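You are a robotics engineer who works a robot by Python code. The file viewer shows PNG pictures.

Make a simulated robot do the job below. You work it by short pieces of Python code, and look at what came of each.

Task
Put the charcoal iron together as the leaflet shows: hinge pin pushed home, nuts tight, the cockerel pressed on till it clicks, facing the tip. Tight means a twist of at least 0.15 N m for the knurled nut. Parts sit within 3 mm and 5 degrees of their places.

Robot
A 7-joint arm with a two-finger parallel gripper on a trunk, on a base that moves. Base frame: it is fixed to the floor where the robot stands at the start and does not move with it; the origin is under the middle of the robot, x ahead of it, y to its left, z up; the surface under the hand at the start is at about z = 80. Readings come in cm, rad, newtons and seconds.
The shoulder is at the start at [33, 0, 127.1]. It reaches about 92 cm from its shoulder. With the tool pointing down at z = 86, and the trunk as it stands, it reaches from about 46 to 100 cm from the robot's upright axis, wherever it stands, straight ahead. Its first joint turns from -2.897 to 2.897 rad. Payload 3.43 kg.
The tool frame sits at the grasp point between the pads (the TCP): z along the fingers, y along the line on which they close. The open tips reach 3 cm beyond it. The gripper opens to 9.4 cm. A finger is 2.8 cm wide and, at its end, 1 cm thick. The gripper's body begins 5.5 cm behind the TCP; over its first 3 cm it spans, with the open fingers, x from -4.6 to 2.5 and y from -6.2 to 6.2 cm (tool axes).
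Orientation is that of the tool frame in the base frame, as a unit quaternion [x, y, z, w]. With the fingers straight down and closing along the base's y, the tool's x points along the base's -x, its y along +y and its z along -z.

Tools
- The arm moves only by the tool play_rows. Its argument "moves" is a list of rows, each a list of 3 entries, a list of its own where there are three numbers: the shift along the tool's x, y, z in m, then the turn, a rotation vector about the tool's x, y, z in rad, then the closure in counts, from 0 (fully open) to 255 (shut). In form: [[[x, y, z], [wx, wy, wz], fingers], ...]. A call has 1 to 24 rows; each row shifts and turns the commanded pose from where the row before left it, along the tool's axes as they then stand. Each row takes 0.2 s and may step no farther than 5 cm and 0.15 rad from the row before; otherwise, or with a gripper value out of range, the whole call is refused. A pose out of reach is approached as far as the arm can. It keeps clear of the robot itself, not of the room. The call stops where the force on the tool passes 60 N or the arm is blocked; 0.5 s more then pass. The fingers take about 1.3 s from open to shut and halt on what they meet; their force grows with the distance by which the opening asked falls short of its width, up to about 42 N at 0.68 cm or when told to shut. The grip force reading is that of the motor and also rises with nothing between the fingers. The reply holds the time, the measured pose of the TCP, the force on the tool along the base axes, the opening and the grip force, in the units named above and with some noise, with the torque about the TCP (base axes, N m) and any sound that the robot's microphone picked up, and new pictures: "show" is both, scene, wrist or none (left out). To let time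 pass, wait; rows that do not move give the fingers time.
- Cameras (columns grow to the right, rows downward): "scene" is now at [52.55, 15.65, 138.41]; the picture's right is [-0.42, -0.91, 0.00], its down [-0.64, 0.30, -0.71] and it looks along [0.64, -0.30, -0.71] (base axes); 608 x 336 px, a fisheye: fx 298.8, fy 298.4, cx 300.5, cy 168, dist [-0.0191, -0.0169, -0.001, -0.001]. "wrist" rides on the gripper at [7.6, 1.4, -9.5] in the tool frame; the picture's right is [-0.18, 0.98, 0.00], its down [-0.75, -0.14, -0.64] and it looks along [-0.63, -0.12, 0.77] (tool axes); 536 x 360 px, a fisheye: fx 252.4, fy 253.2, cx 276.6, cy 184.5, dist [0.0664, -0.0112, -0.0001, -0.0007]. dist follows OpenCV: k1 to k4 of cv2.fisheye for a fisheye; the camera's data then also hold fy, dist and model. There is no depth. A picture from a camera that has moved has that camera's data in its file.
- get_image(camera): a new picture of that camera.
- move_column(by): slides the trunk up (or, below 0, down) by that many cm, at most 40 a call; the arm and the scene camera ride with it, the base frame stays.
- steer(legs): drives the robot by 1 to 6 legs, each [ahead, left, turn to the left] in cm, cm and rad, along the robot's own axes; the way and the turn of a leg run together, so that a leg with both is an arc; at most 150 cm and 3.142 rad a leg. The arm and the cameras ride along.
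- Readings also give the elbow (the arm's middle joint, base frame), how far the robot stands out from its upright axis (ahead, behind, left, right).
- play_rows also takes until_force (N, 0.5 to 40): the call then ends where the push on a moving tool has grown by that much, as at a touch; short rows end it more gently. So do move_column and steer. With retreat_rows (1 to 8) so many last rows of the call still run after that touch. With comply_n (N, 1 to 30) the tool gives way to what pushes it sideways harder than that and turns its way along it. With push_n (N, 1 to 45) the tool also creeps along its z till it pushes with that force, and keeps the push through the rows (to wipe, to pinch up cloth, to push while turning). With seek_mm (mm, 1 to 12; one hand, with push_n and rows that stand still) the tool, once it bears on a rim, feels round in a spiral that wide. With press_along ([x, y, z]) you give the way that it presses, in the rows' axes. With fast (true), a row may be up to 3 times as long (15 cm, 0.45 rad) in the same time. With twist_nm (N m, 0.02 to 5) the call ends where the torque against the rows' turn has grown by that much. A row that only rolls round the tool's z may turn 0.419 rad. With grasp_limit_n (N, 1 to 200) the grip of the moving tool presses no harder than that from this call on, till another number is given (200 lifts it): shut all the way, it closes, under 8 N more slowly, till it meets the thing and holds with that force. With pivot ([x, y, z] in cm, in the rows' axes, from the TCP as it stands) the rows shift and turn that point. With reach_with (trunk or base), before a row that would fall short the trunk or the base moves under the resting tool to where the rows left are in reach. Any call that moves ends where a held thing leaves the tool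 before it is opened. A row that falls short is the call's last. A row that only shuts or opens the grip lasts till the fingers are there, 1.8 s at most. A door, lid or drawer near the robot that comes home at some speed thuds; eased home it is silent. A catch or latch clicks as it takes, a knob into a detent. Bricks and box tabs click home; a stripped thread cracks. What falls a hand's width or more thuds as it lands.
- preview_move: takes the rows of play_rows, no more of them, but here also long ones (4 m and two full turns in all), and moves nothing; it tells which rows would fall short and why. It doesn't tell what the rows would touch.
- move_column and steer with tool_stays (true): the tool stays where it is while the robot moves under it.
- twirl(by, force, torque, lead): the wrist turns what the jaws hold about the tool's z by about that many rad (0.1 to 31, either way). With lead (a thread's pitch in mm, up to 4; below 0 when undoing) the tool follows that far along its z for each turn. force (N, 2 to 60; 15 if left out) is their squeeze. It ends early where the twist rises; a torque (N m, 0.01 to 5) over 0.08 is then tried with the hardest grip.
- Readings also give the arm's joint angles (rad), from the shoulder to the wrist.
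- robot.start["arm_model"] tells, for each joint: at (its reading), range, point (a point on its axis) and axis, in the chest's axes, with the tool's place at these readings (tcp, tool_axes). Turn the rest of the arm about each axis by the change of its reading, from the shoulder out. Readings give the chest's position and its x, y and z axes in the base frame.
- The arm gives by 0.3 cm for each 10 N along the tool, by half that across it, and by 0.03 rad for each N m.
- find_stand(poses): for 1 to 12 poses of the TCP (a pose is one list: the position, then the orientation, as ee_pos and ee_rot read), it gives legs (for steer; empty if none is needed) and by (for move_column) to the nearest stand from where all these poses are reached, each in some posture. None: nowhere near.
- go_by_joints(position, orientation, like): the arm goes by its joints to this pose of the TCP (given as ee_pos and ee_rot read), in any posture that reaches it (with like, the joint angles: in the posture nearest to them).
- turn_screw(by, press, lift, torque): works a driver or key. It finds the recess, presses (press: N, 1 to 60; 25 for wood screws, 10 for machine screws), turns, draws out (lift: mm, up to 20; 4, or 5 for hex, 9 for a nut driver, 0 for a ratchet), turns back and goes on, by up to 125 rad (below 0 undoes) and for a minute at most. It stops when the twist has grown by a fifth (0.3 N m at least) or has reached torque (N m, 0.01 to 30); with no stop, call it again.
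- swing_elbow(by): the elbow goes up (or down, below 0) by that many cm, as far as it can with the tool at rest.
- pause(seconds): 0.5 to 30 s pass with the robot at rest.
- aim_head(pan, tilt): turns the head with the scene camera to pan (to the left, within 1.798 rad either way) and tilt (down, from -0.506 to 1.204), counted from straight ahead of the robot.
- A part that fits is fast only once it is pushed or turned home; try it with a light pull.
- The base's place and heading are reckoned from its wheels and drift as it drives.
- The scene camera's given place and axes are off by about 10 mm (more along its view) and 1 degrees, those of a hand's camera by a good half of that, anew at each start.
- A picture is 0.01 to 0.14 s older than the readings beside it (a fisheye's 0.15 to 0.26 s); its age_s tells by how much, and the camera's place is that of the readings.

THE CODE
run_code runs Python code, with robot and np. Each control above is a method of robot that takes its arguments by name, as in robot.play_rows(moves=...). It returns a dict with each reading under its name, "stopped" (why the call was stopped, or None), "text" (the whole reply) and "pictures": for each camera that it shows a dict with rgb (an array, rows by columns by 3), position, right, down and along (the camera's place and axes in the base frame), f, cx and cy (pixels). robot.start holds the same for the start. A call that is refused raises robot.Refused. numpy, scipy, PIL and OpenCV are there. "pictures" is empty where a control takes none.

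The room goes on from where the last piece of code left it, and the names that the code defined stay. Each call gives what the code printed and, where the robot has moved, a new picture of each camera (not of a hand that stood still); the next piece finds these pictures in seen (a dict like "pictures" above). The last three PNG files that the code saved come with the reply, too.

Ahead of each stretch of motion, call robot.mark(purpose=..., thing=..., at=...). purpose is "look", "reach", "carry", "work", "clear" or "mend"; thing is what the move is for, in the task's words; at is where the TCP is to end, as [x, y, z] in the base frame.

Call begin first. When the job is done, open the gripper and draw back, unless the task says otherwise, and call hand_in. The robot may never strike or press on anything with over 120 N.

Request:
begin()

```text
The code runs in /workdir/runs/start0.
time_s: 0.0
ee_pos: [69.77, 37.86, 103.67]
ee_rot: [0.0, 1.0, 0.0, 0.0]
ft_force: [0.1, -0.4, 1.1]
torque: [-0.05, -0.01, -0.02]
opening: 9.4
grasp_force: 0.0
joint angles: [-1.552, 1.302, 1.319, 1.471, -1.272, -1.785, 0.147]
elbow: [37.57, 35.72, 118.18]
trunk travel left (down, up): [-46.6, 14.4]
robot x, y, heading: [-0.25, 0.24, -0.002]
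stands out: [74.4, 45.0, 48.5, 29.0]
chest position: [32.98, 0.06, 127.09]
chest axes: [[1.0, 0.0, -0.0002], [0.0, 1.0, -0.0002], [0.0002, 0.0002, 1.0]]
head pan, tilt: [-0.436, 0.787]
at 0 s; pictures: scene, wrist
```

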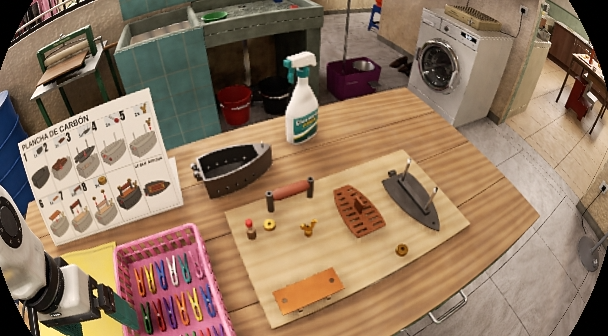

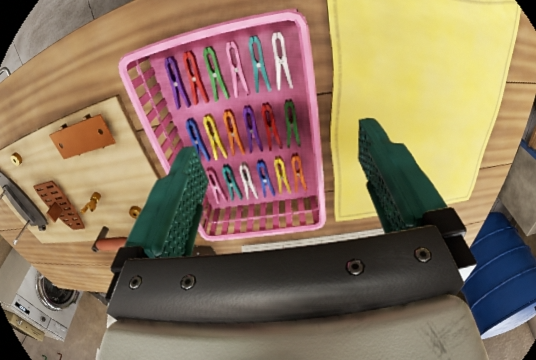

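```python
import cv2, json
from PIL import Image
st=robot.start
print(st.keys())
print(st['arm_model'])
for k,v in st['pictures'].items():
    print(k,{a:b for a,b in v.items() if a!='rgb'})
def up(img,box,s,name):
    x0,y0,x1,y1=box
    im=Image.fromarray(img[y0:y1,x0:x1]).resize(((x1-x0)*s,(y1-y0)*s),Image.LANCZOS); im.save(name)
sc=st['pictures']['scene']['rgb']
up(sc,(0,80,200,260),6,'leaf.png')
up(sc,(180,130,480,336),5,'parts.png')
```

```text
dict_keys(['stopped', 'text', 'time_s', 'ee_pos', 'ee_rot', 'ft_force', 'torque', 'opening', 'grasp_force', 'joint angles', 'elbow', 'trunk travel left (down, up)', 'robot x, y, heading', 'stands out', 'chest position', 'chest axes', 'head pan, tilt', 'pictures', 'arm_model'])
{'at': [-1.55247, 1.30236, 1.31895, 1.47131, -1.272, -1.78565, 0.14731], 'range': [[-2.86234, 2.86234], [-1.15192, 2.16421], [-2.56563, 2.56563], [0.03491, 2.56563], [-2.86234, 2.86234], [-2.00713, 2.00713], [-3.00197, 3.00197]], 'point': [[-0.02, -0.02, 10.03], [-0.02, -0.02, 0.03], [0.18, 10.71, -2.92], [4.28, 35.93, -8.9], [14.16, 41.02, -7.74], [36.73, 37.84, -2.98], [36.73, 37.84, -9.98]], 'axis': [[0.0002, 0.0002, -1.0], [0.9998, -0.0184, 0.0001], [0.0178, 0.9641, -0.265], [0.2445, -0.2612, -0.9338], [0.9665, 0.1437, 0.2129], [0.1471, -0.9891, -0.0001], [-0.0004, 0.0, -1.0]], 'slides': [False, False, False, False, False, False, False], 'tcp': [36.72, 37.85, -23.48], 'tool_axes': [[-1.0, -0.0003, 0.0004], [-0.0003, 1.0, 0.0], [-0.0004, 0.0, -1.0]]}
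scene {'position': array([ 52.55,  15.65, 138.41]), 'right': array([-4.218e-01, -9.067e-01,  2.000e-04]), 'down': array([-0.6422,  0.2986, -0.7059]), 'along': array([ 0.64  , -0.2979, -0.7083]), 'f': 298.8, 'cx': 300.5, 'cy': 168.0, 'fy': 298.4, 'dist': array([-0.0191, -0.0169, -0.001 , -0.001 ]), 'model': 'fisheye', 'age_s': 0.254}
wrist {'position': array([ 62.17,  39.3 , 113.15]), 'right': array([1.854e-01, 9.827e-01, 3.000e-04]), 'down': array([ 0.754 , -0.1424,  0.6413]), 'along': array([ 0.6302, -0.1187, -0.7673]), 'f': 252.4, 'cx': 276.6, 'cy': 184.5, 'fy': 253.2, 'dist': array([ 0.0664, -0.0112, -0.0001, -0.0007]), 'model': 'fisheye', 'age_s': 0.182}
at 0 s; pictures: leaf.png, parts.png
```

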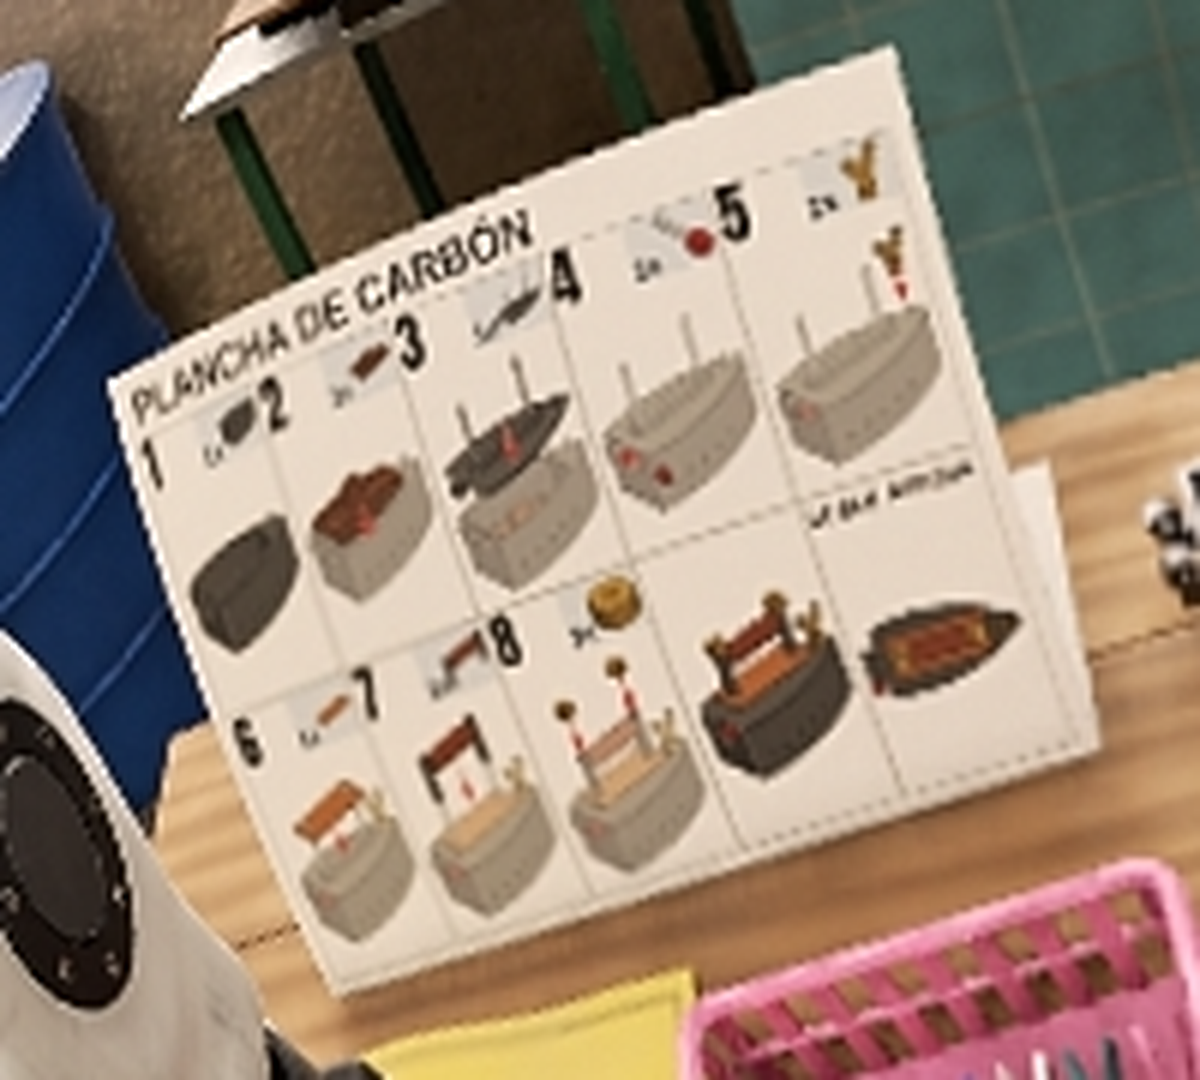

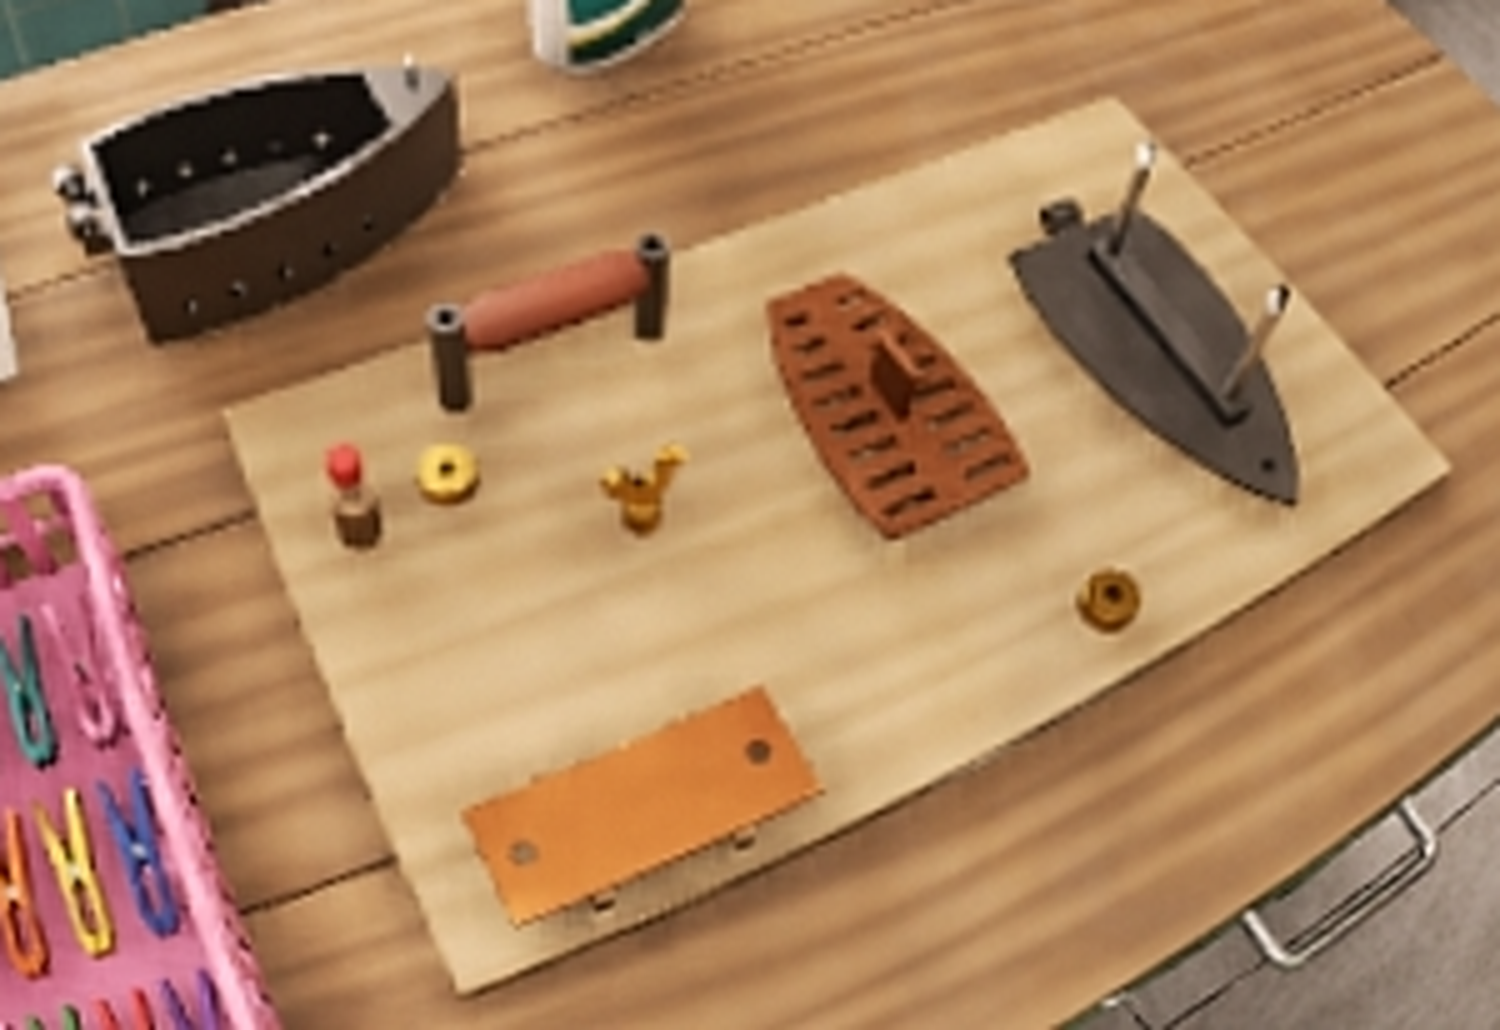

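```python
from scipy.spatial.transform import Rotation as Rot
from scipy.optimize import least_squares
np.set_printoptions(precision=3,suppress=True,linewidth=160)
def Rcam(c): return np.stack([c['right'],c['down'],c['along']],1).astype(float)
def proj(c,P):
    P=np.atleast_2d(np.array(P,float)); q=(P-c['position'])@Rcam(c)
    r=np.hypot(q[:,0],q[:,1]); th=np.arctan2(r,q[:,2]); k=c['dist']
    td=th*(1+k[0]*th**2+k[1]*th**4+k[2]*th**6+k[3]*th**8)
    s=td/np.maximum(r,1e-9)
    return np.stack([c['cx']+c['f']*q[:,0]*s,c['cy']+c['fy']*q[:,1]*s],1)
def ray(c,uv):
    uv=np.atleast_2d(np.array(uv,float))
    x=(uv[:,0]-c['cx'])/c['f']; y=(uv[:,1]-c['cy'])/c['fy']; td=np.hypot(x,y); th=td.copy(); k=c['dist']
    for i in range(20):
        f=th*(1+k[0]*th**2+k[1]*th**4+k[2]*th**6+k[3]*th**8)-td
        df=1+3*k[0]*th**2+5*k[1]*th**4+7*k[2]*th**6+9*k[3]*th**8
        th-=f/df
    s=np.sin(th)/np.maximum(td,1e-9)
    return np.stack([x*s,y*s,np.cos(th)],1)@Rcam(c).T
def onz(c,uv,z):
    d=ray(c,uv); t=(z-c['position'][2])/d[:,2]
    return c['position']+d*t[:,None]
def tri(obs):
    A=np.zeros((3,3)); b=np.zeros(3)
    for c,uv in obs:
        d=ray(c,uv)[0]; d/=np.linalg.norm(d); M=np.eye(3)-np.outer(d,d); A+=M; b+=M@c['position']
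    p=np.linalg.solve(A,b)
    return p,[ (proj(c,p)[0]-uv).round(1) for c,uv in obs]
def grab(cam,n=8):
    acc=None; cs=[]
    for i in range(n):
        r=robot.get_image(camera=cam); c=r['pictures'][cam]; cs.append(c)
        acc=c['rgb'].astype(float) if acc is None else acc+c['rgb']
    c=dict(c); c['rgb']=np.clip(acc/n+.5,0,255).astype(np.uint8)
    for k in ['position','right','down','along']: c[k]=np.mean([x[k] for x in cs],0)
    c['r']={k:v for k,v in r.items() if k!='pictures'}
    return c
def zoom(c,box,s,name,gamma=1.0,marks=None,step=10,lines=None):
    x0,y0,x1,y1=box
    img=c['rgb'][y0:y1,x0:x1]
    img=(255*(img/255.)**gamma).astype(np.uint8)
    im=cv2.resize(img,None,fx=s,fy=s,interpolation=cv2.INTER_CUBIC).copy()
    T=lambda u,v:(int(round((u-x0+.5)*s-.5)),int(round((v-y0+.5)*s-.5)))
    for u in range((x0//step+1)*step,x1,step):
        p=T(u,y0); cv2.line(im,(p[0],0),(p[0],8),(0,255,255),1); cv2.putText(im,str(u),(p[0]-12,20),0,.4,(0,255,255),1)
        for v in range((y0//step+1)*step,y1,step): cv2.circle(im,T(u,v),1,(0,255,255),-1)
    for v in range((y0//step+1)*step,y1,step):
        p=T(x0,v); cv2.line(im,(0,p[1]),(8,p[1]),(0,255,255),1); cv2.putText(im,str(v),(10,p[1]+4),0,.4,(0,255,255),1)
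    if marks is not None:
        for u,v in proj(c,marks): cv2.drawMarker(im,T(u,v),(0,255,0),cv2.MARKER_CROSS,9,1)
    if lines is not None:
        for L in lines:
            pts=np.array([T(u,v) for u,v in proj(c,L)],np.int32); cv2.polylines(im,[pts],False,(0,255,0),1,cv2.LINE_AA)
    Image.fromarray(im).save(name)
def ortho(c,z,xr,yr,s,name,gamma=1.0,step=1,marks=None):
    # top view: up = +x, left = +y
    xs=np.arange(xr[1],xr[0],-1/s); ys=np.arange(yr[1],yr[0],-1/s)
    X,Y=np.meshgrid(xs,ys,indexing='ij')
    uv=proj(c,np.stack([X.ravel(),Y.ravel(),np.full(X.size,z)],1)).reshape(*X.shape,2).astype(np.float32)
    im=cv2.remap(c['rgb'],uv[...,0],uv[...,1],cv2.INTER_CUBIC)
    im=(255*(im/255.)**gamma).astype(np.uint8)
    raw=im.copy()
    for x in np.arange(np.ceil(xr[0]/step)*step,xr[1],step):
        r=int(round((xr[1]-x)*s)); cv2.putText(im,'%g'%x,(2,r+4),0,.4,(0,255,255),1)
        for y in np.arange(np.ceil(yr[0]/step)*step,yr[1],step):
            cv2.circle(im,(int(round((yr[1]-y)*s)),r),1,(0,255,255),-1)
    for y in np.arange(np.ceil(yr[0]/step)*step,yr[1],step):
        cv2.putText(im,'%g'%y,(int(round((yr[1]-y)*s))-8,12),0,.4,(0,255,255),1)
    if marks is not None:
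        for m in marks: cv2.drawMarker(im,(int(round((yr[1]-m[1])*s)),int(round((xr[1]-m[0])*s))),(0,255,0),cv2.MARKER_CROSS,11,1)
    if name: Image.fromarray(im).save(name)
    return raw
S0=grab('scene',12); W0=grab('wrist',8)
print(S0['r'])
ortho(S0,80.6,(55,105),(-35,22),22,'o.png',step=2)
zoom(S0,(185,135,280,205),14,'body.png',gamma=.7)
zoom(S0,(10,85,190,250),7,'leaf.png',step=1000)
```

```text
{'stopped': None, 'text': 'taken', 'taken': ''}
at 0 s; pictures: o.png, body.png, leaf.png
```

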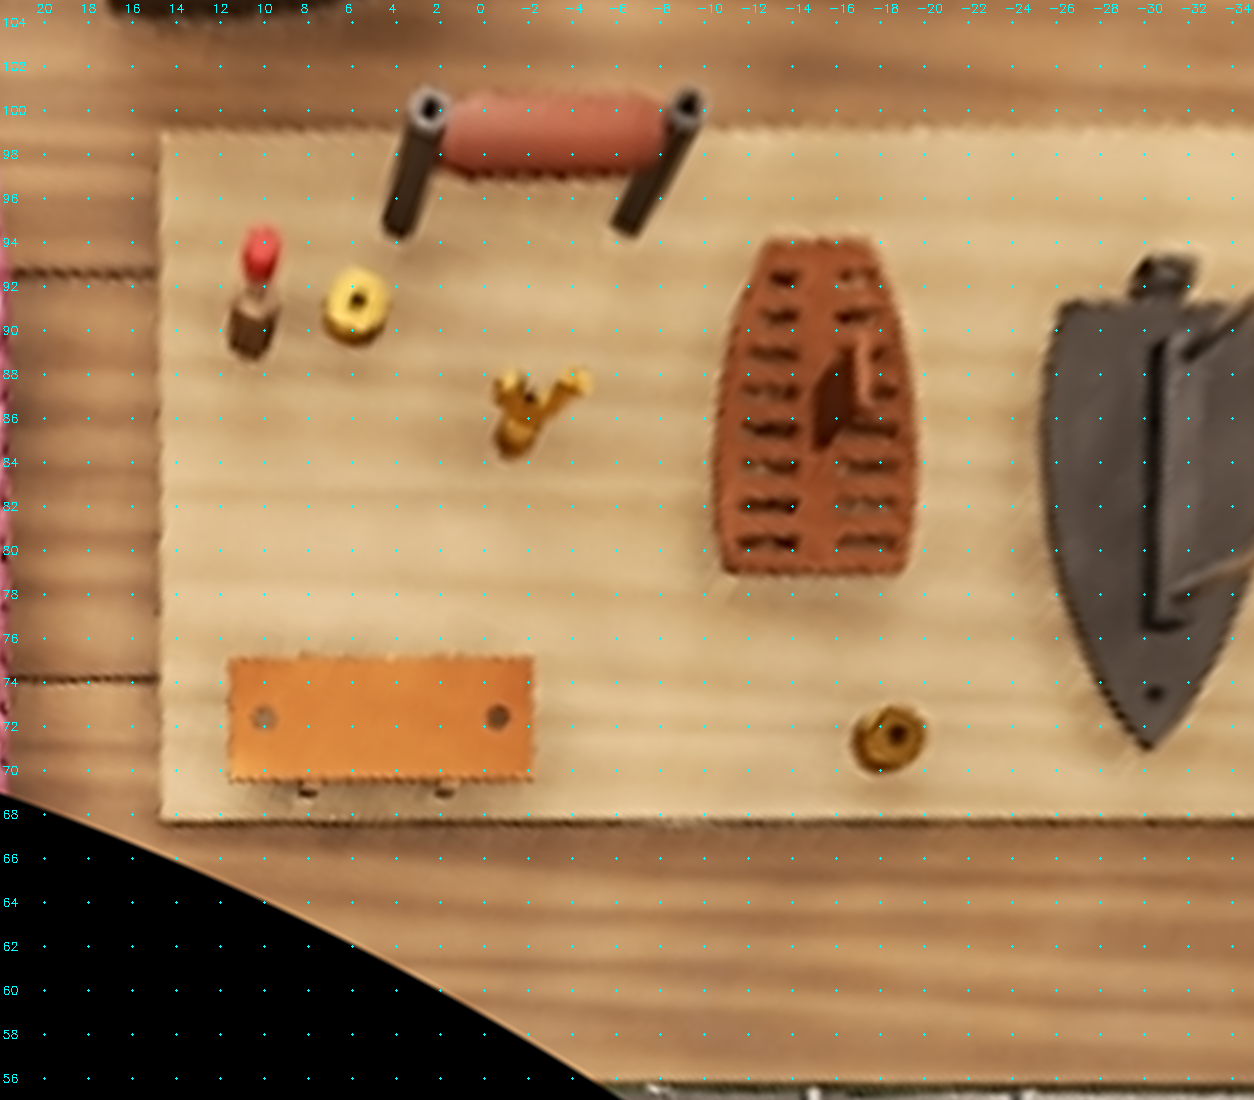

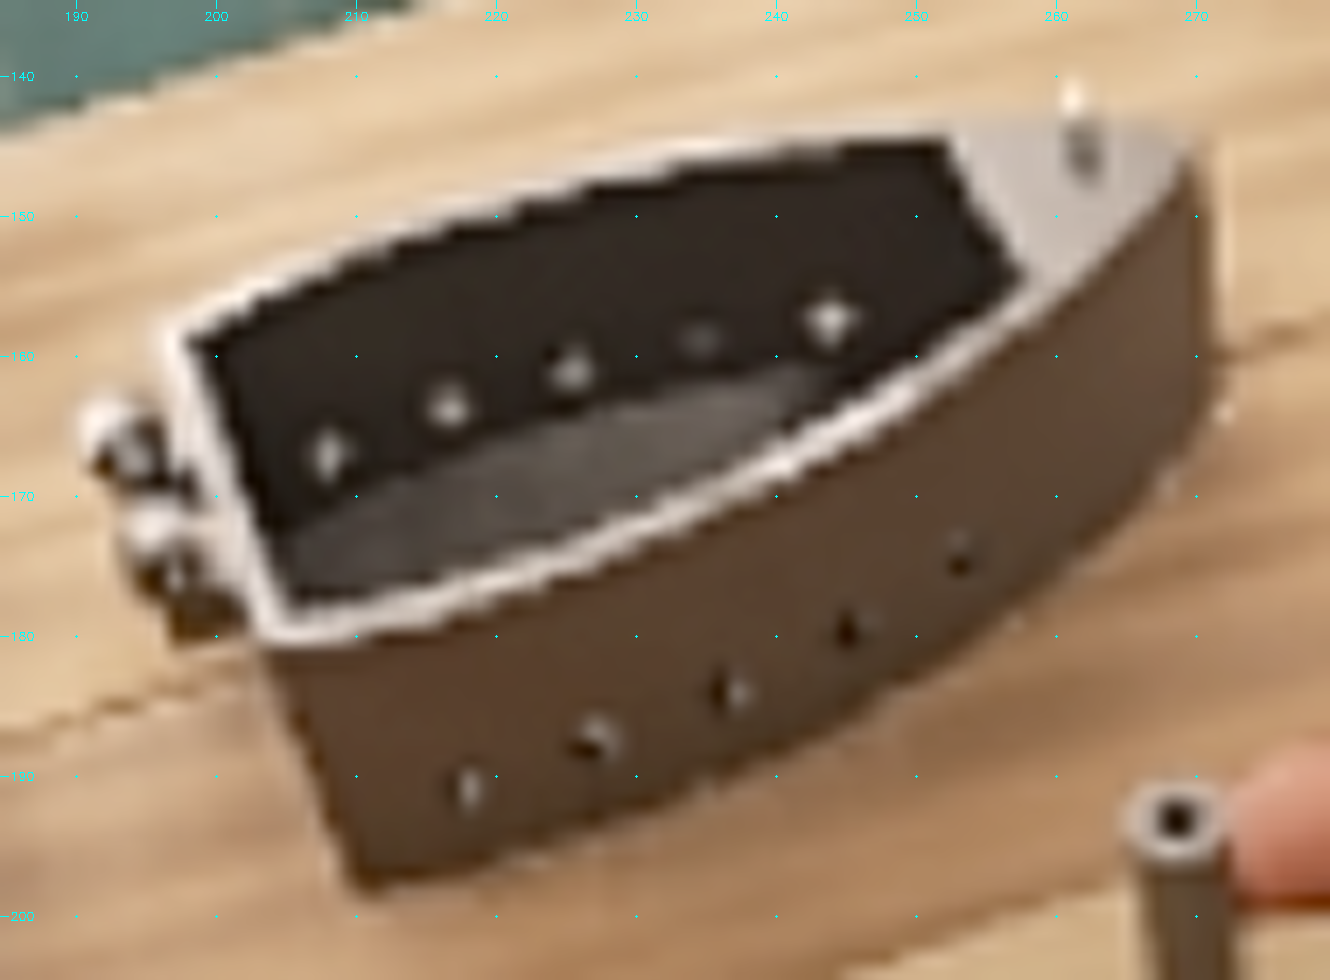

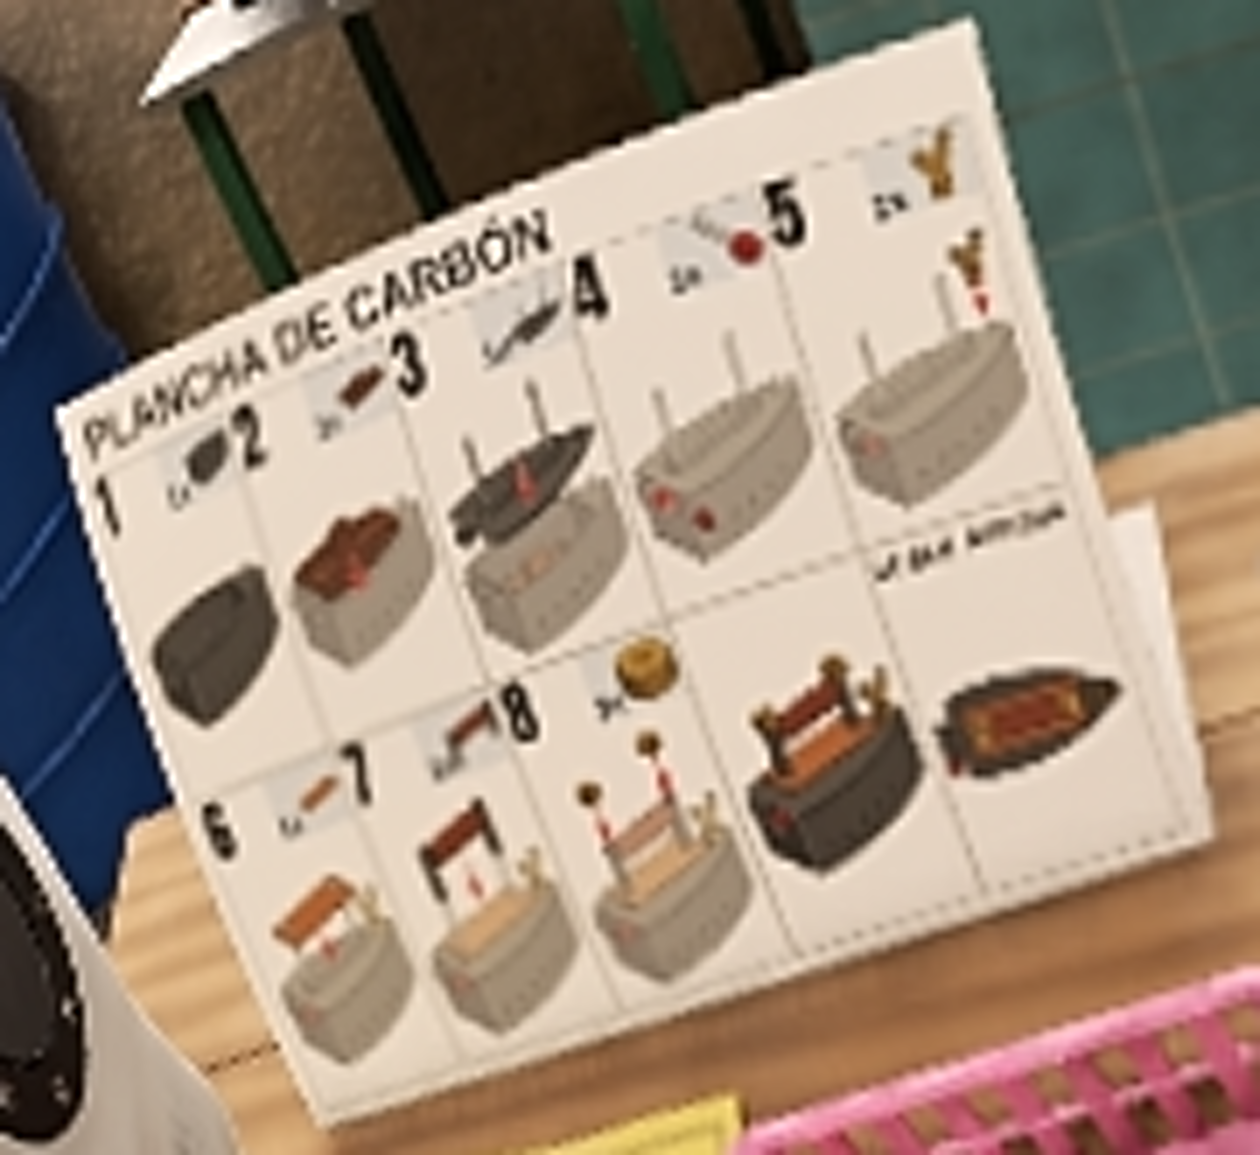

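```python
ortho(S0,80.0,(50,130),(-55,55),12,'o.png',step=5)
zoom(W0,(0,85,160,265),7,'w.png')
for z in [80]: print(onz(S0,[[210,198],[272,164]],z))
for z in [85,86,87,88]: print(z,onz(S0,[[203.5,180.5],[196,158],[269.5,145],[262,147]],z))
print(S0['position'],S0['along'],W0['position'])
print(robot.start['text'])
print([m for m in dir(robot) if not m.startswith('_')])
```

```text
[[105.251  17.013  80.   ]
 [110.139  -2.333  80.   ]]
85 [[107.065  17.18   85.   ]
 [116.37   17.479  85.   ]
 [112.516  -2.853  85.   ]
 [112.617  -0.687  85.   ]]
86 [[106.045  17.151  86.   ]
 [115.175  17.445  86.   ]
 [111.393  -2.507  86.   ]
 [111.492  -0.381  86.   ]]
87 [[105.024  17.123  87.   ]
 [113.98   17.41   87.   ]
 [110.27   -2.16   87.   ]
 [110.367  -0.075  87.   ]]
88 [[104.003  17.094  88.   ]
 [112.785  17.376  88.   ]
 [109.148  -1.814  88.   ]
 [109.243   0.231  88.   ]]
[ 52.55  15.65 138.41] [ 0.64  -0.298 -0.708] [ 62.17  39.3  113.15]
time_s: 0.0
ee_pos: [69.77, 37.86, 103.67]
ee_rot: [0.0, 1.0, 0.0, 0.0]
ft_force: [0.1, -0.4, 1.1]
torque: [-0.05, -0.01, -0.02]
opening: 9.4
grasp_force: 0.0
joint angles: [-1.552, 1.302, 1.319, 1.471, -1.272, -1.785, 0.147]
elbow: [37.57, 35.72, 118.18]
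trunk travel left (down, up): [-46.6, 14.4]
robot x, y, heading: [-0.25, 0.24, -0.002]
stands out: [74.4, 45.0, 48.5, 29.0]
chest position: [32.98, 0.06, 127.09]
chest axes: [[1.0, 0.0, -0.0002], [0.0, 1.0, -0.0002], [0.0002, 0.0002, 1.0]]
head pan, tilt: [-0.436, 0.787]
['Refused', 'start']
at 0 s; pictures: o.png, w.png
```

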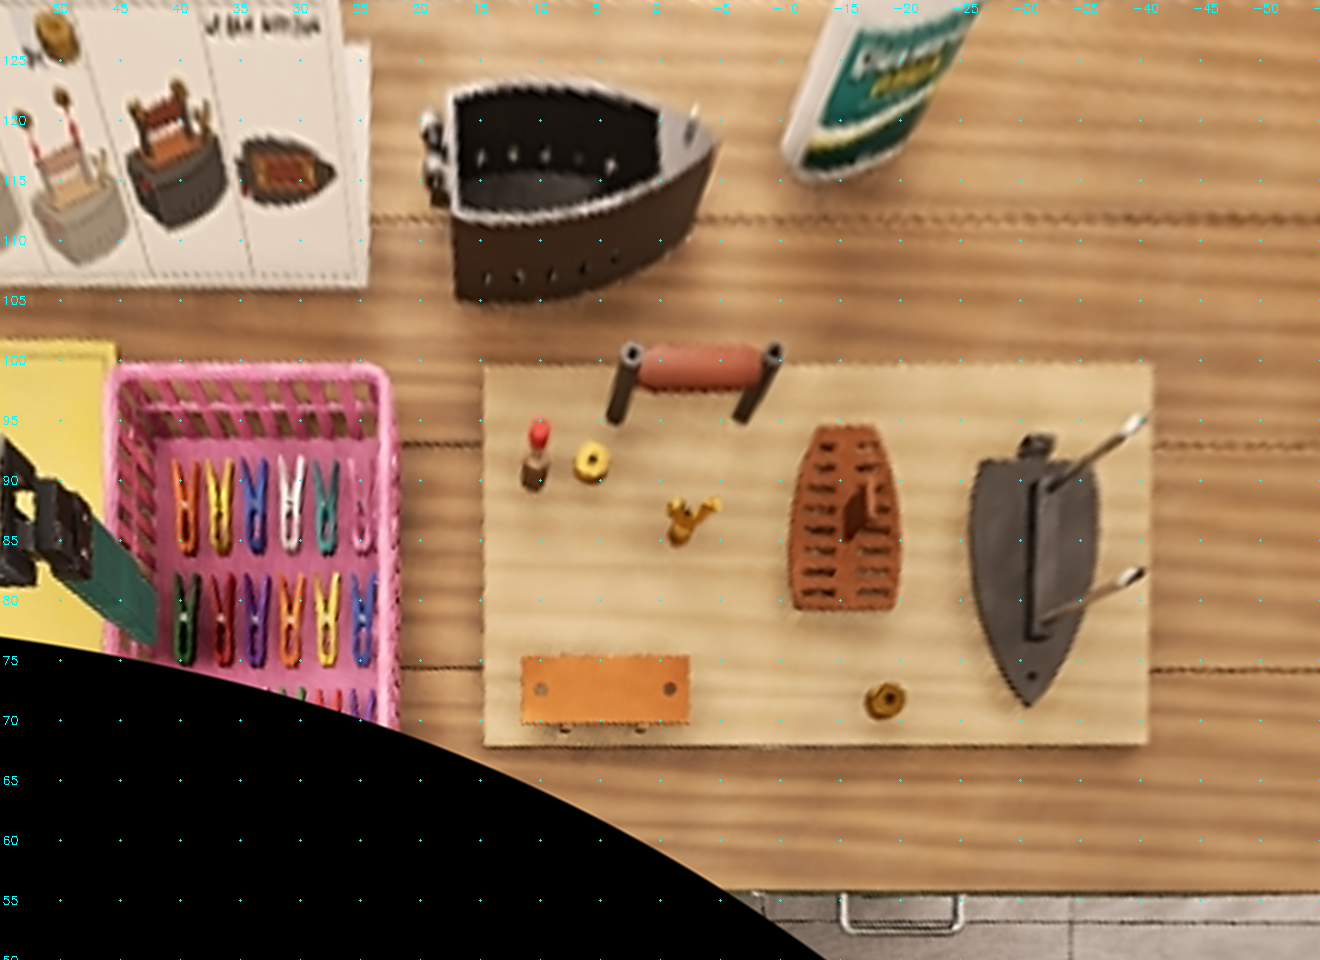

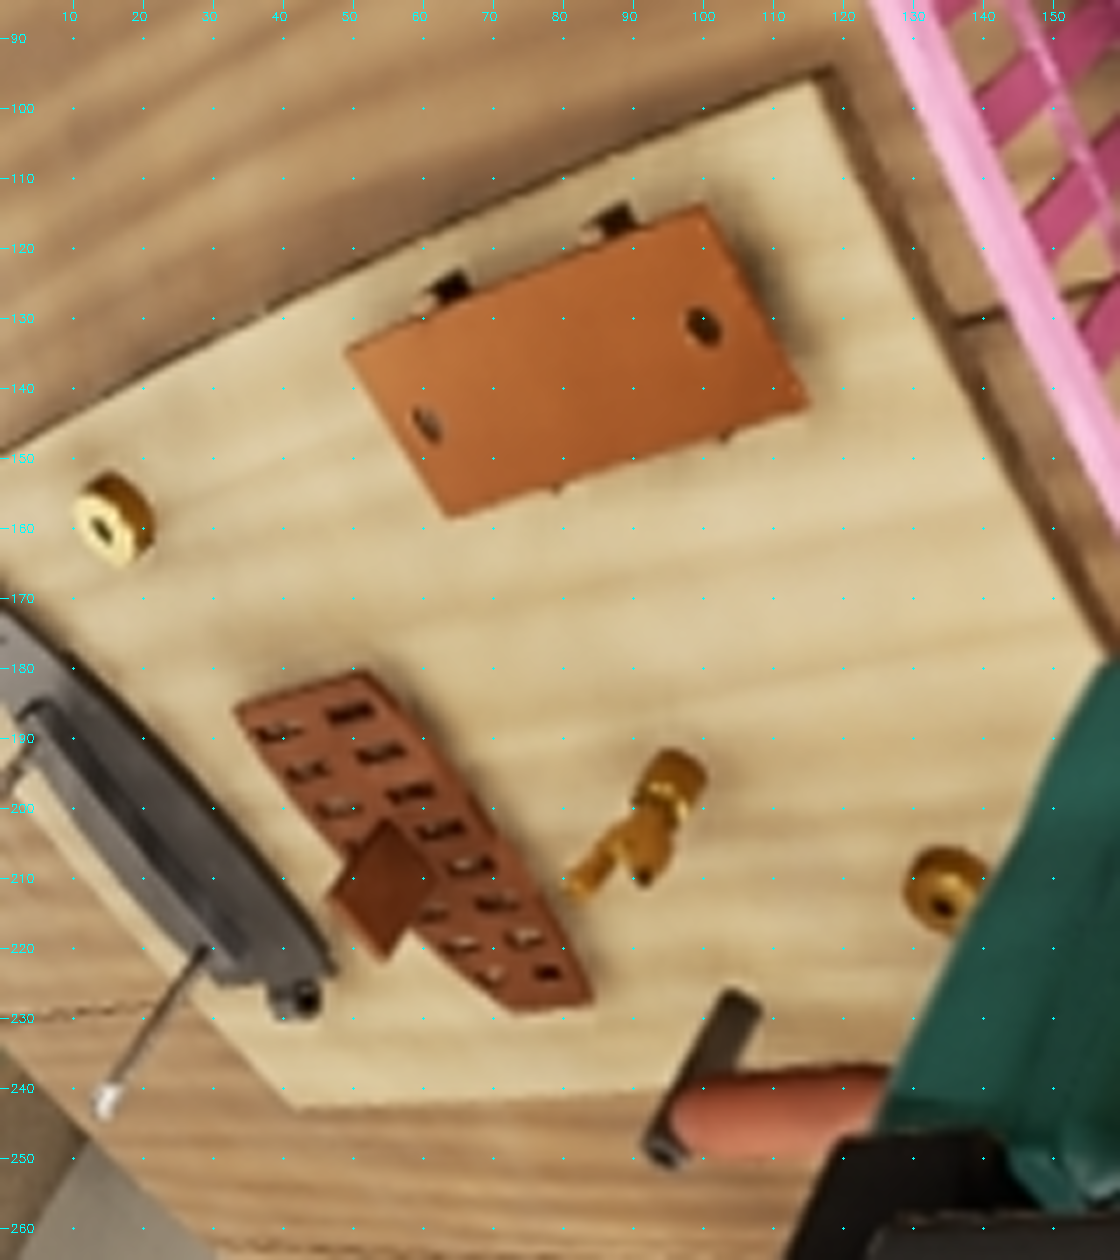

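```python
def Rdown(yaw=0.,tilt=0.,tdir=0.):
    # tool down, yaw about base z (deg); then lean the fingers by tilt deg toward heading tdir
    R=Rot.from_euler('z',yaw,degrees=True)*Rot.from_quat([0,1,0,0])
    ax=np.array([np.sin(np.radians(tdir)),-np.cos(np.radians(tdir)),0])
    return Rot.from_rotvec(ax*np.radians(tilt))*R
P=lambda p,R:list(map(float,p))+list(map(float,R.as_quat()))
poses=[P([84,-14,86],Rdown(0)),P([110,9,87],Rdown(-90)),P([82,-30,85],Rdown(0)),P([110,9,92],Rdown(90)),P([110,9,110],Rdown(-90)),P([110,0,95],Rdown(-90)),P([72,5,85],Rdown(-90)),P([71,-18,84],Rdown(0)),P([110,15,102],Rdown(0))]
try:
    r=robot.find_stand(poses=poses); print(r)
except Exception as e: print(e)
am=st['arm_model']
AX=np.array(am['axis']);PT=np.array(am['point']);Q0=np.array(am['at']);RG=np.array(am['range'])
print(np.linalg.norm(PT[3]-PT[1]),np.linalg.norm(PT[5]-PT[3]))
for a,b in [([(S0,(272.5,328.3)),(W0,(115.5,96.5))],'board corner'),([(S0,(284.2,300.1)),(W0,(100,131))],'shield hole L'),([(S0,(331.2,279.8)),(W0,(60.5,145.3))],'shield hole R'),([(S0,(402,248.3)),(W0,(14,160.3))],'nut'),([(S0,(409,160)),(W0,(14,243.5))],'stud top'),([(S0,(309.7,178.5)),(W0,(94.5,250))],'handle top')]:
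    print(b,tri(a))
```

```text
{'stopped': None, 'text': 'legs: [[22.5, 7.5, 0.0]]\nby: 0.0', 'legs': [[22.5, 7.5, 0.0]], 'by': 0.0, 'pictures': {}}
37.29125098464786 33.040838367087474
board corner (array([67.76 , 14.496, 81.017]), [array([-0.3, -0.8]), array([-0.2, -1.2])])
shield hole L (array([71.63 , 10.221, 82.885]), [array([-0.1, -0.2]), array([-0.1, -0.2])])
shield hole R (array([71.637,  0.026, 82.908]), [array([ 0., -0.]), array([-0., -0.])])
nut (array([ 70.87 , -17.48 ,  82.648]), [array([0.1, 0.3]), array([0.1, 0.3])])
stud top (array([ 86.556, -29.002,  91.251]), [array([0.1, 0.2]), array([0.1, 0.2])])
handle top (array([94.082, -6.188, 87.639]), [array([0.6, 0.9]), array([0.5, 1.1])])
at 0 s; pictures: scene, wrist
```

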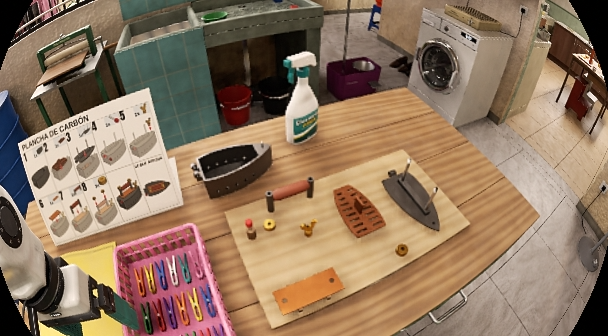

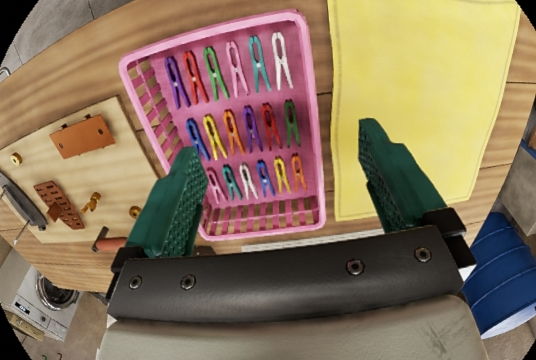

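```python
robot.mark(purpose='look',thing='gap between the base and the table',at=st['ee_pos'])
r=robot.aim_head(pan=-1.3,tilt=1.2); print(r['text'])
S1=grab('scene',6); print({k:v for k,v in S1.items() if k!='rgb'})
zoom(S1,(0,0,608,336),2,'s1.png',gamma=.7,step=40)
```

```text
time_s: 1.6
ee_pos: [69.77, 37.86, 103.67]
ee_rot: [0.0, 1.0, 0.0, 0.0]
ft_force: [0.2, -0.2, 0.4]
torque: [-0.01, 0.01, 0.04]
opening: 9.4
grasp_force: 0.0
joint angles: [-1.552, 1.302, 1.319, 1.471, -1.272, -1.785, 0.147]
elbow: [37.57, 35.72, 118.18]
trunk travel left (down, up): [-46.6, 14.4]
robot x, y, heading: [-0.25, 0.24, -0.002]
stands out: [74.4, 45.0, 48.5, 29.0]
chest position: [32.98, 0.06, 127.09]
chest axes: [[1.0, 0.0, -0.0002], [0.0, 1.0, -0.0002], [0.0002, 0.0002, 1.0]]
head pan, tilt: [-1.299, 1.201]
{'position': array([ 45.86,  13.61, 135.19]), 'right': array([-0.963, -0.268,  0.   ]), 'down': array([-0.25 ,  0.898, -0.362]), 'along': array([ 0.097, -0.349, -0.932]), 'f': 298.8, 'cx': 300.5, 'cy': 168.0, 'fy': 298.4, 'dist': array([-0.019, -0.017, -0.001, -0.001]), 'model': 'fisheye', 'age_s': 0.231, 'r': {'stopped': None, 'text': 'taken', 'taken': ''}}
at 2 s; pictures: scene, wrist, s1.png
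```

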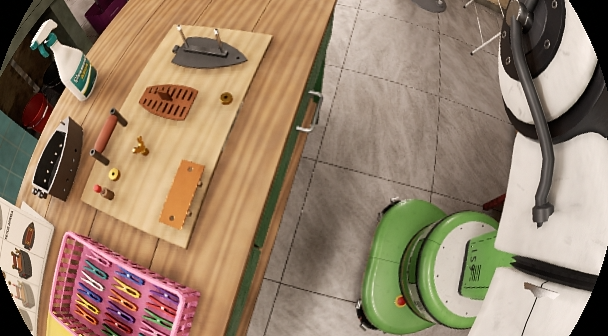

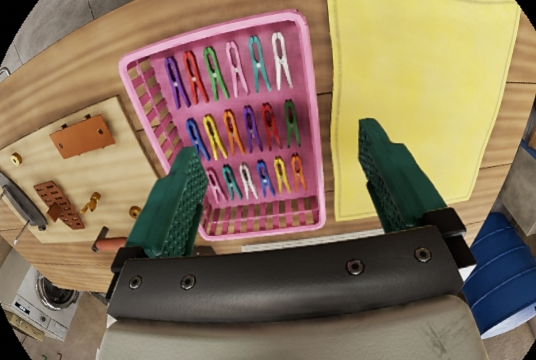

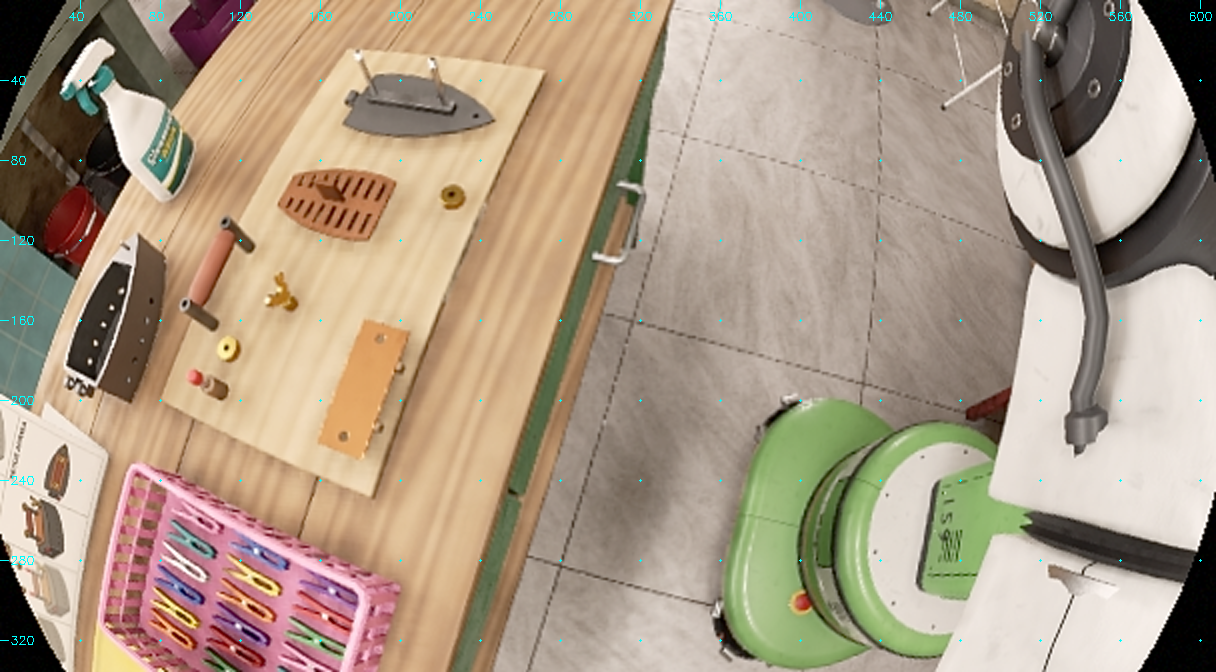

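```python
for z in [10,20,30]: print(z,onz(S1,[[370,258],[360,303],[380,220]],z))
for z in [0,20,75,80]: print(z,onz(S1,[[275,235],[260,235],[322,100]],z))
TCP0=np.array(am['tcp']); RT0=np.array(am['tool_axes']).T
def fk(q,allpts=False):
    R=np.eye(3); t=np.zeros(3); pts=[]
    for i in range(7):
        Ri=Rot.from_rotvec(AX[i]/np.linalg.norm(AX[i])*(q[i]-Q0[i])).as_matrix()
        pts.append(R@PT[i]+t)
        t=t+R@(PT[i]-Ri@PT[i]); R=R@Ri
    if allpts: return np.array(pts)
    return R@TCP0+t,R@RT0
def ik(p,R,q0,chest):
    def res(q):
        a,b=fk(q)
        return np.r_[a+chest-p,30*Rot.from_matrix(b@R.as_matrix().T).as_rotvec(),0.05*(q-q0)]
    s=least_squares(res,np.clip(q0,RG[:,0]+1e-3,RG[:,1]-1e-3),bounds=(RG[:,0],RG[:,1]))
    return s.x,np.linalg.norm(s.fun[:6])
for dx in [15,18]:
  chest=np.array([33+dx,0,127.1]); q=Q0.copy(); print(dx)
  for n,p,R in [('over',[84,-14,98],Rdown(0)),('grate',[84,-14,86],Rdown(0)),('grate in',[110,9,87],Rdown(-90)),('lid',[80,-29,85],Rdown(0)),('lid on',[110,9,92],Rdown(90)),('lid180',[80,-29,85],Rdown(-179)),('shield',[72,5,85],Rdown(-90)),('high',[110,9,108],Rdown(-90)),('nut',[71,-18,84],Rdown(-45)),('nut on',[110,15,102],Rdown(0)),('pin',[104,19,90],Rdown(0,45,0))]:
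    q,e=ik(np.array(p),R,q,chest); print(n,q,round(e,2),fk(q,True)[3]+chest)
```

```text
10 [[ 19.683  -1.834  10.   ]
 [ 19.087  17.912  10.   ]
 [ 18.984 -19.119  10.   ]]
20 [[ 21.774  -0.6    20.   ]
 [ 21.225  17.568  20.   ]
 [ 21.131 -16.505  20.   ]]
30 [[ 23.865   0.633  30.   ]
 [ 23.364  17.225  30.   ]
 [ 23.278 -13.891  30.   ]]
0 [[ 62.321  -2.358   0.   ]
 [ 68.93   -0.391   0.   ]
 [ 59.321 -78.5     0.   ]]
20 [[ 59.886   0.004  20.   ]
 [ 65.517   1.68   20.   ]
 [ 57.33  -64.873  20.   ]]
75 [[ 53.189   6.501  75.   ]
 [ 56.131   7.376  75.   ]
 [ 51.853 -27.4    75.   ]]
80 [[ 52.58    7.091  80.   ]
 [ 55.278   7.894  80.   ]
 [ 51.355 -23.993  80.   ]]
15
over [-0.644  0.987  1.356  1.995 -1.086 -1.97  -1.186] 0.0 [ 75.284  15.902 107.339]
grate [-0.747  0.87   1.593  1.868 -0.888 -1.745 -1.068] 0.0 [ 71.304  16.454 103.145]
grate in [-0.609  1.178  1.361  0.769 -1.15  -1.429  1.423] 0.0 [ 78.435  16.764 113.66 ]
lid [-0.199  0.519  1.094  1.762 -0.499 -1.969 -1.044] 0.0 [68.154  0.655 95.774]
lid on [-0.484  0.943  0.55   0.971 -0.451 -1.811 -1.548] 0.0 [ 77.151  13.083 107.946]
lid180 [ 1.779  0.743 -1.659  2.009  0.772 -1.833 -3.002] 0.0 [ 46.503 -25.099  99.575]
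shield [ 1.034  1.245 -2.398  2.54   0.703 -1.44  -3.002] 0.0 [ 67.672 -28.172 112.633]
high [ 0.336  2.164 -2.386  1.952  1.501 -0.624 -3.002] 12.85 [ 79.306  -8.235 145.617]
nut [ 0.715  1.687 -2.566  2.566  0.803 -1.269 -3.002] 23.62 [ 77.421 -22.874 128.31 ]
nut on [ 0.1    1.884 -2.566  0.962 -0.632  1.072 -2.708] 0.0 [ 84.267  -1.621 135.575]
pin [ 0.215  1.629 -2.167  1.623 -2.474  1.037 -1.231] 0.0 [ 84.948  -4.915 127.205]
18
over [-0.665  0.952  1.377  2.088 -1.08  -2.007 -1.25 ] 0.0 [ 77.366  15.991 106.2  ]
grate [-0.792  0.852  1.649  1.958 -0.871 -1.766 -1.125] 0.0 [ 73.137  17.086 102.49 ]
grate in [-0.72   1.167  1.438  0.967 -1.164 -1.448  1.325] 0.0 [ 79.228  19.814 113.01 ]
lid [-0.234  0.476  1.154  1.84  -0.479 -1.999 -1.087] 0.0 [69.64   0.91  94.857]
lid on [-0.549  0.858  0.575  1.156 -0.449 -1.894 -1.574] 0.0 [ 77.757  13.961 105.262]
lid180 [ 1.896  0.765 -1.746  2.083  0.781 -1.822 -3.002] 0.0 [ 46.444 -25.085  99.898]
shield [ 1.083  1.182 -2.468  2.566  0.624 -1.497 -3.002] 0.93 [ 68.603 -28.266 110.336]
high [ 0.391  2.164 -2.303  2.021  1.516 -0.693 -3.002] 11.65 [ 81.775  -9.697 145.801]
nut [ 0.691  1.627 -2.566  2.566  0.842 -1.333 -3.002] 24.09 [ 80.956 -22.175 126.087]
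nut on [ 0.133  1.955 -2.566  1.141 -0.65   0.988 -2.639] 0.0 [ 86.516  -2.704 138.113]
pin [ 0.216  1.64  -2.177  1.726 -2.503  1.106 -1.155] 0.0 [ 87.938  -4.972 127.571]
at 2 s; pictures: none, as the robot has not moved
```

```python
ds=[]
for q4 in [0.035,0.3,0.5,0.7,0.9,1.1,2.2,2.3,2.4,2.565]:
    q=Q0.copy(); q[3]=q4; pts=fk(q,True); print(q4,np.linalg.norm(pts[5]-pts[1]).round(1),end=' | ')
print()
W=np.array([[84,-14,86],[110,9,86],[80,-29,85],[110,9,108],[110.5,0,91],[71.6,5,84.5],[73,5,89],[71,-17.5,84],[73,-17,89],[110,4,102]],float)+[0,0,20.5]
best=[]
for dx in range(12,23,1):
  for dy in range(-25,30,3):
    for dz in [0]:
        d=np.linalg.norm(W-[33+dx,dy,127.1+dz],axis=1); best.append((min((d.min()-32)/1.5,70.3-d.max()),dx,dy,dz,d.min().round(1),d.max().round(1)))
best.sort(reverse=True); print(*best[:10],sep='\n')
for s in [(16,-10,0),(16,-12,2),(17,18,0),(18,22,0),(17,0,5)]:
    d=np.linalg.norm(W-np.array([33,0,127.1])-s,axis=1); print(s,d.round(1))
```

```text
0.035 70.3 | 0.3 69.7 | 0.5 68.4 | 0.7 66.4 | 0.9 63.7 | 1.1 60.5 | 2.2 33.0 | 2.3 29.9 | 2.4 26.7 | 2.565 21.4 | 
(np.float64(2.571663819749299), 20, 29, 0, np.float64(35.9), np.float64(67.5))
(np.float64(2.515822253861406), 17, 26, 0, np.float64(35.8), np.float64(67.7))
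(np.float64(2.3694472273337084), 19, 29, 0, np.float64(36.4), np.float64(67.9))
(np.float64(2.2063258731113393), 21, 29, 0, np.float64(35.3), np.float64(67.1))
(np.float64(2.0927679688941034), 18, 26, 0, np.float64(35.1), np.float64(66.8))
(np.float64(1.951188744792347), 18, 29, 0, np.float64(37.0), np.float64(68.3))
(np.float64(1.8996345039004865), 15, 23, 0, np.float64(35.5), np.float64(68.4))
(np.float64(1.8639845192882376), 14, 20, 0, np.float64(34.8), np.float64(68.4))
(np.float64(1.8544028888835935), 22, 29, 0, np.float64(34.8), np.float64(66.7))
(np.float64(1.8544028888835935), 16, 23, 0, np.float64(34.8), np.float64(67.5))
(16, -10, 0) [40.8 67.1 42.3 63.9 64.2 35.  33.3 32.4 30.6 62.8]
(16, -12, 2) [41.7 68.4 42.5 64.5 65.1 37.2 35.3 33.5 31.4 63.4]
(17, 18, 0) [51.  64.1 59.8 60.7 65.  33.5 31.7 47.  45.4 61.8]
(18, 22, 0) [53.  63.8 62.5 60.4 65.3 34.7 32.9 49.7 48.1 61.9]
(17, 0, 5) [44.8 65.9 49.5 60.8 63.9 35.  32.6 38.8 36.5 60.9]
at 2 s; pictures: none, as the robot has not moved
```

```python
robot.mark(purpose='reach',thing='grate',at=[84,-14,98])
r=robot.steer(legs=[[19,3,0]]); print(r['text'])
robot.mark(purpose='look',thing='parts of the iron',at=r['ee_pos'])
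r=robot.aim_head(pan=-0.6,tilt=1.05); print(r['text'])
last=r
S2=grab('scene',10); W1=grab('wrist',6)
zoom(S2,(0,0,608,336),2,'s1.png',step=40)
ortho(S2,81.0,(60,125),(-45,30),16,'o.png',step=5)
```

```text
time_s: 3.9
ee_pos: [89.19, 40.61, 103.45]
ee_rot: [0.0, 1.0, 0.0, -0.001]
ft_force: [0.5, -0.3, -0.9]
torque: [0.03, -0.01, 0.01]
opening: 9.4
grasp_force: 0.0
joint angles: [-1.553, 1.302, 1.319, 1.471, -1.272, -1.785, 0.147]
elbow: [56.59, 38.84, 118.21]
trunk travel left (down, up): [-46.6, 14.4]
robot x, y, heading: [19.18, 2.7, -0.004]
stands out: [74.4, 45.0, 48.5, 31.2]
chest position: [52.25, 2.81, 127.14]
chest axes: [[1.0, -0.0026, -0.0003], [0.0026, 1.0, -0.0002], [0.0003, 0.0002, 1.0]]
head pan, tilt: [-1.299, 1.201]
time_s: 5.3
ee_pos: [89.0, 40.61, 103.54]
ee_rot: [0.0, 1.0, 0.0, -0.001]
ft_force: [-0.4, 0.2, -0.1]
torque: [-0.03, 0.01, 0.02]
opening: 9.4
grasp_force: 0.1
joint angles: [-1.553, 1.302, 1.319, 1.471, -1.272, -1.785, 0.147]
elbow: [56.59, 38.84, 118.21]
trunk travel left (down, up): [-46.6, 14.4]
robot x, y, heading: [19.13, 2.7, -0.003]
stands out: [74.4, 45.0, 48.5, 31.2]
chest position: [52.19, 2.79, 127.18]
chest axes: [[1.0, -0.0026, -0.0002], [0.0026, 1.0, -0.0002], [0.0002, 0.0002, 1.0]]
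head pan, tilt: [-0.6, 1.051]
at 5 s; pictures: scene, wrist, s1.png, o.png
```

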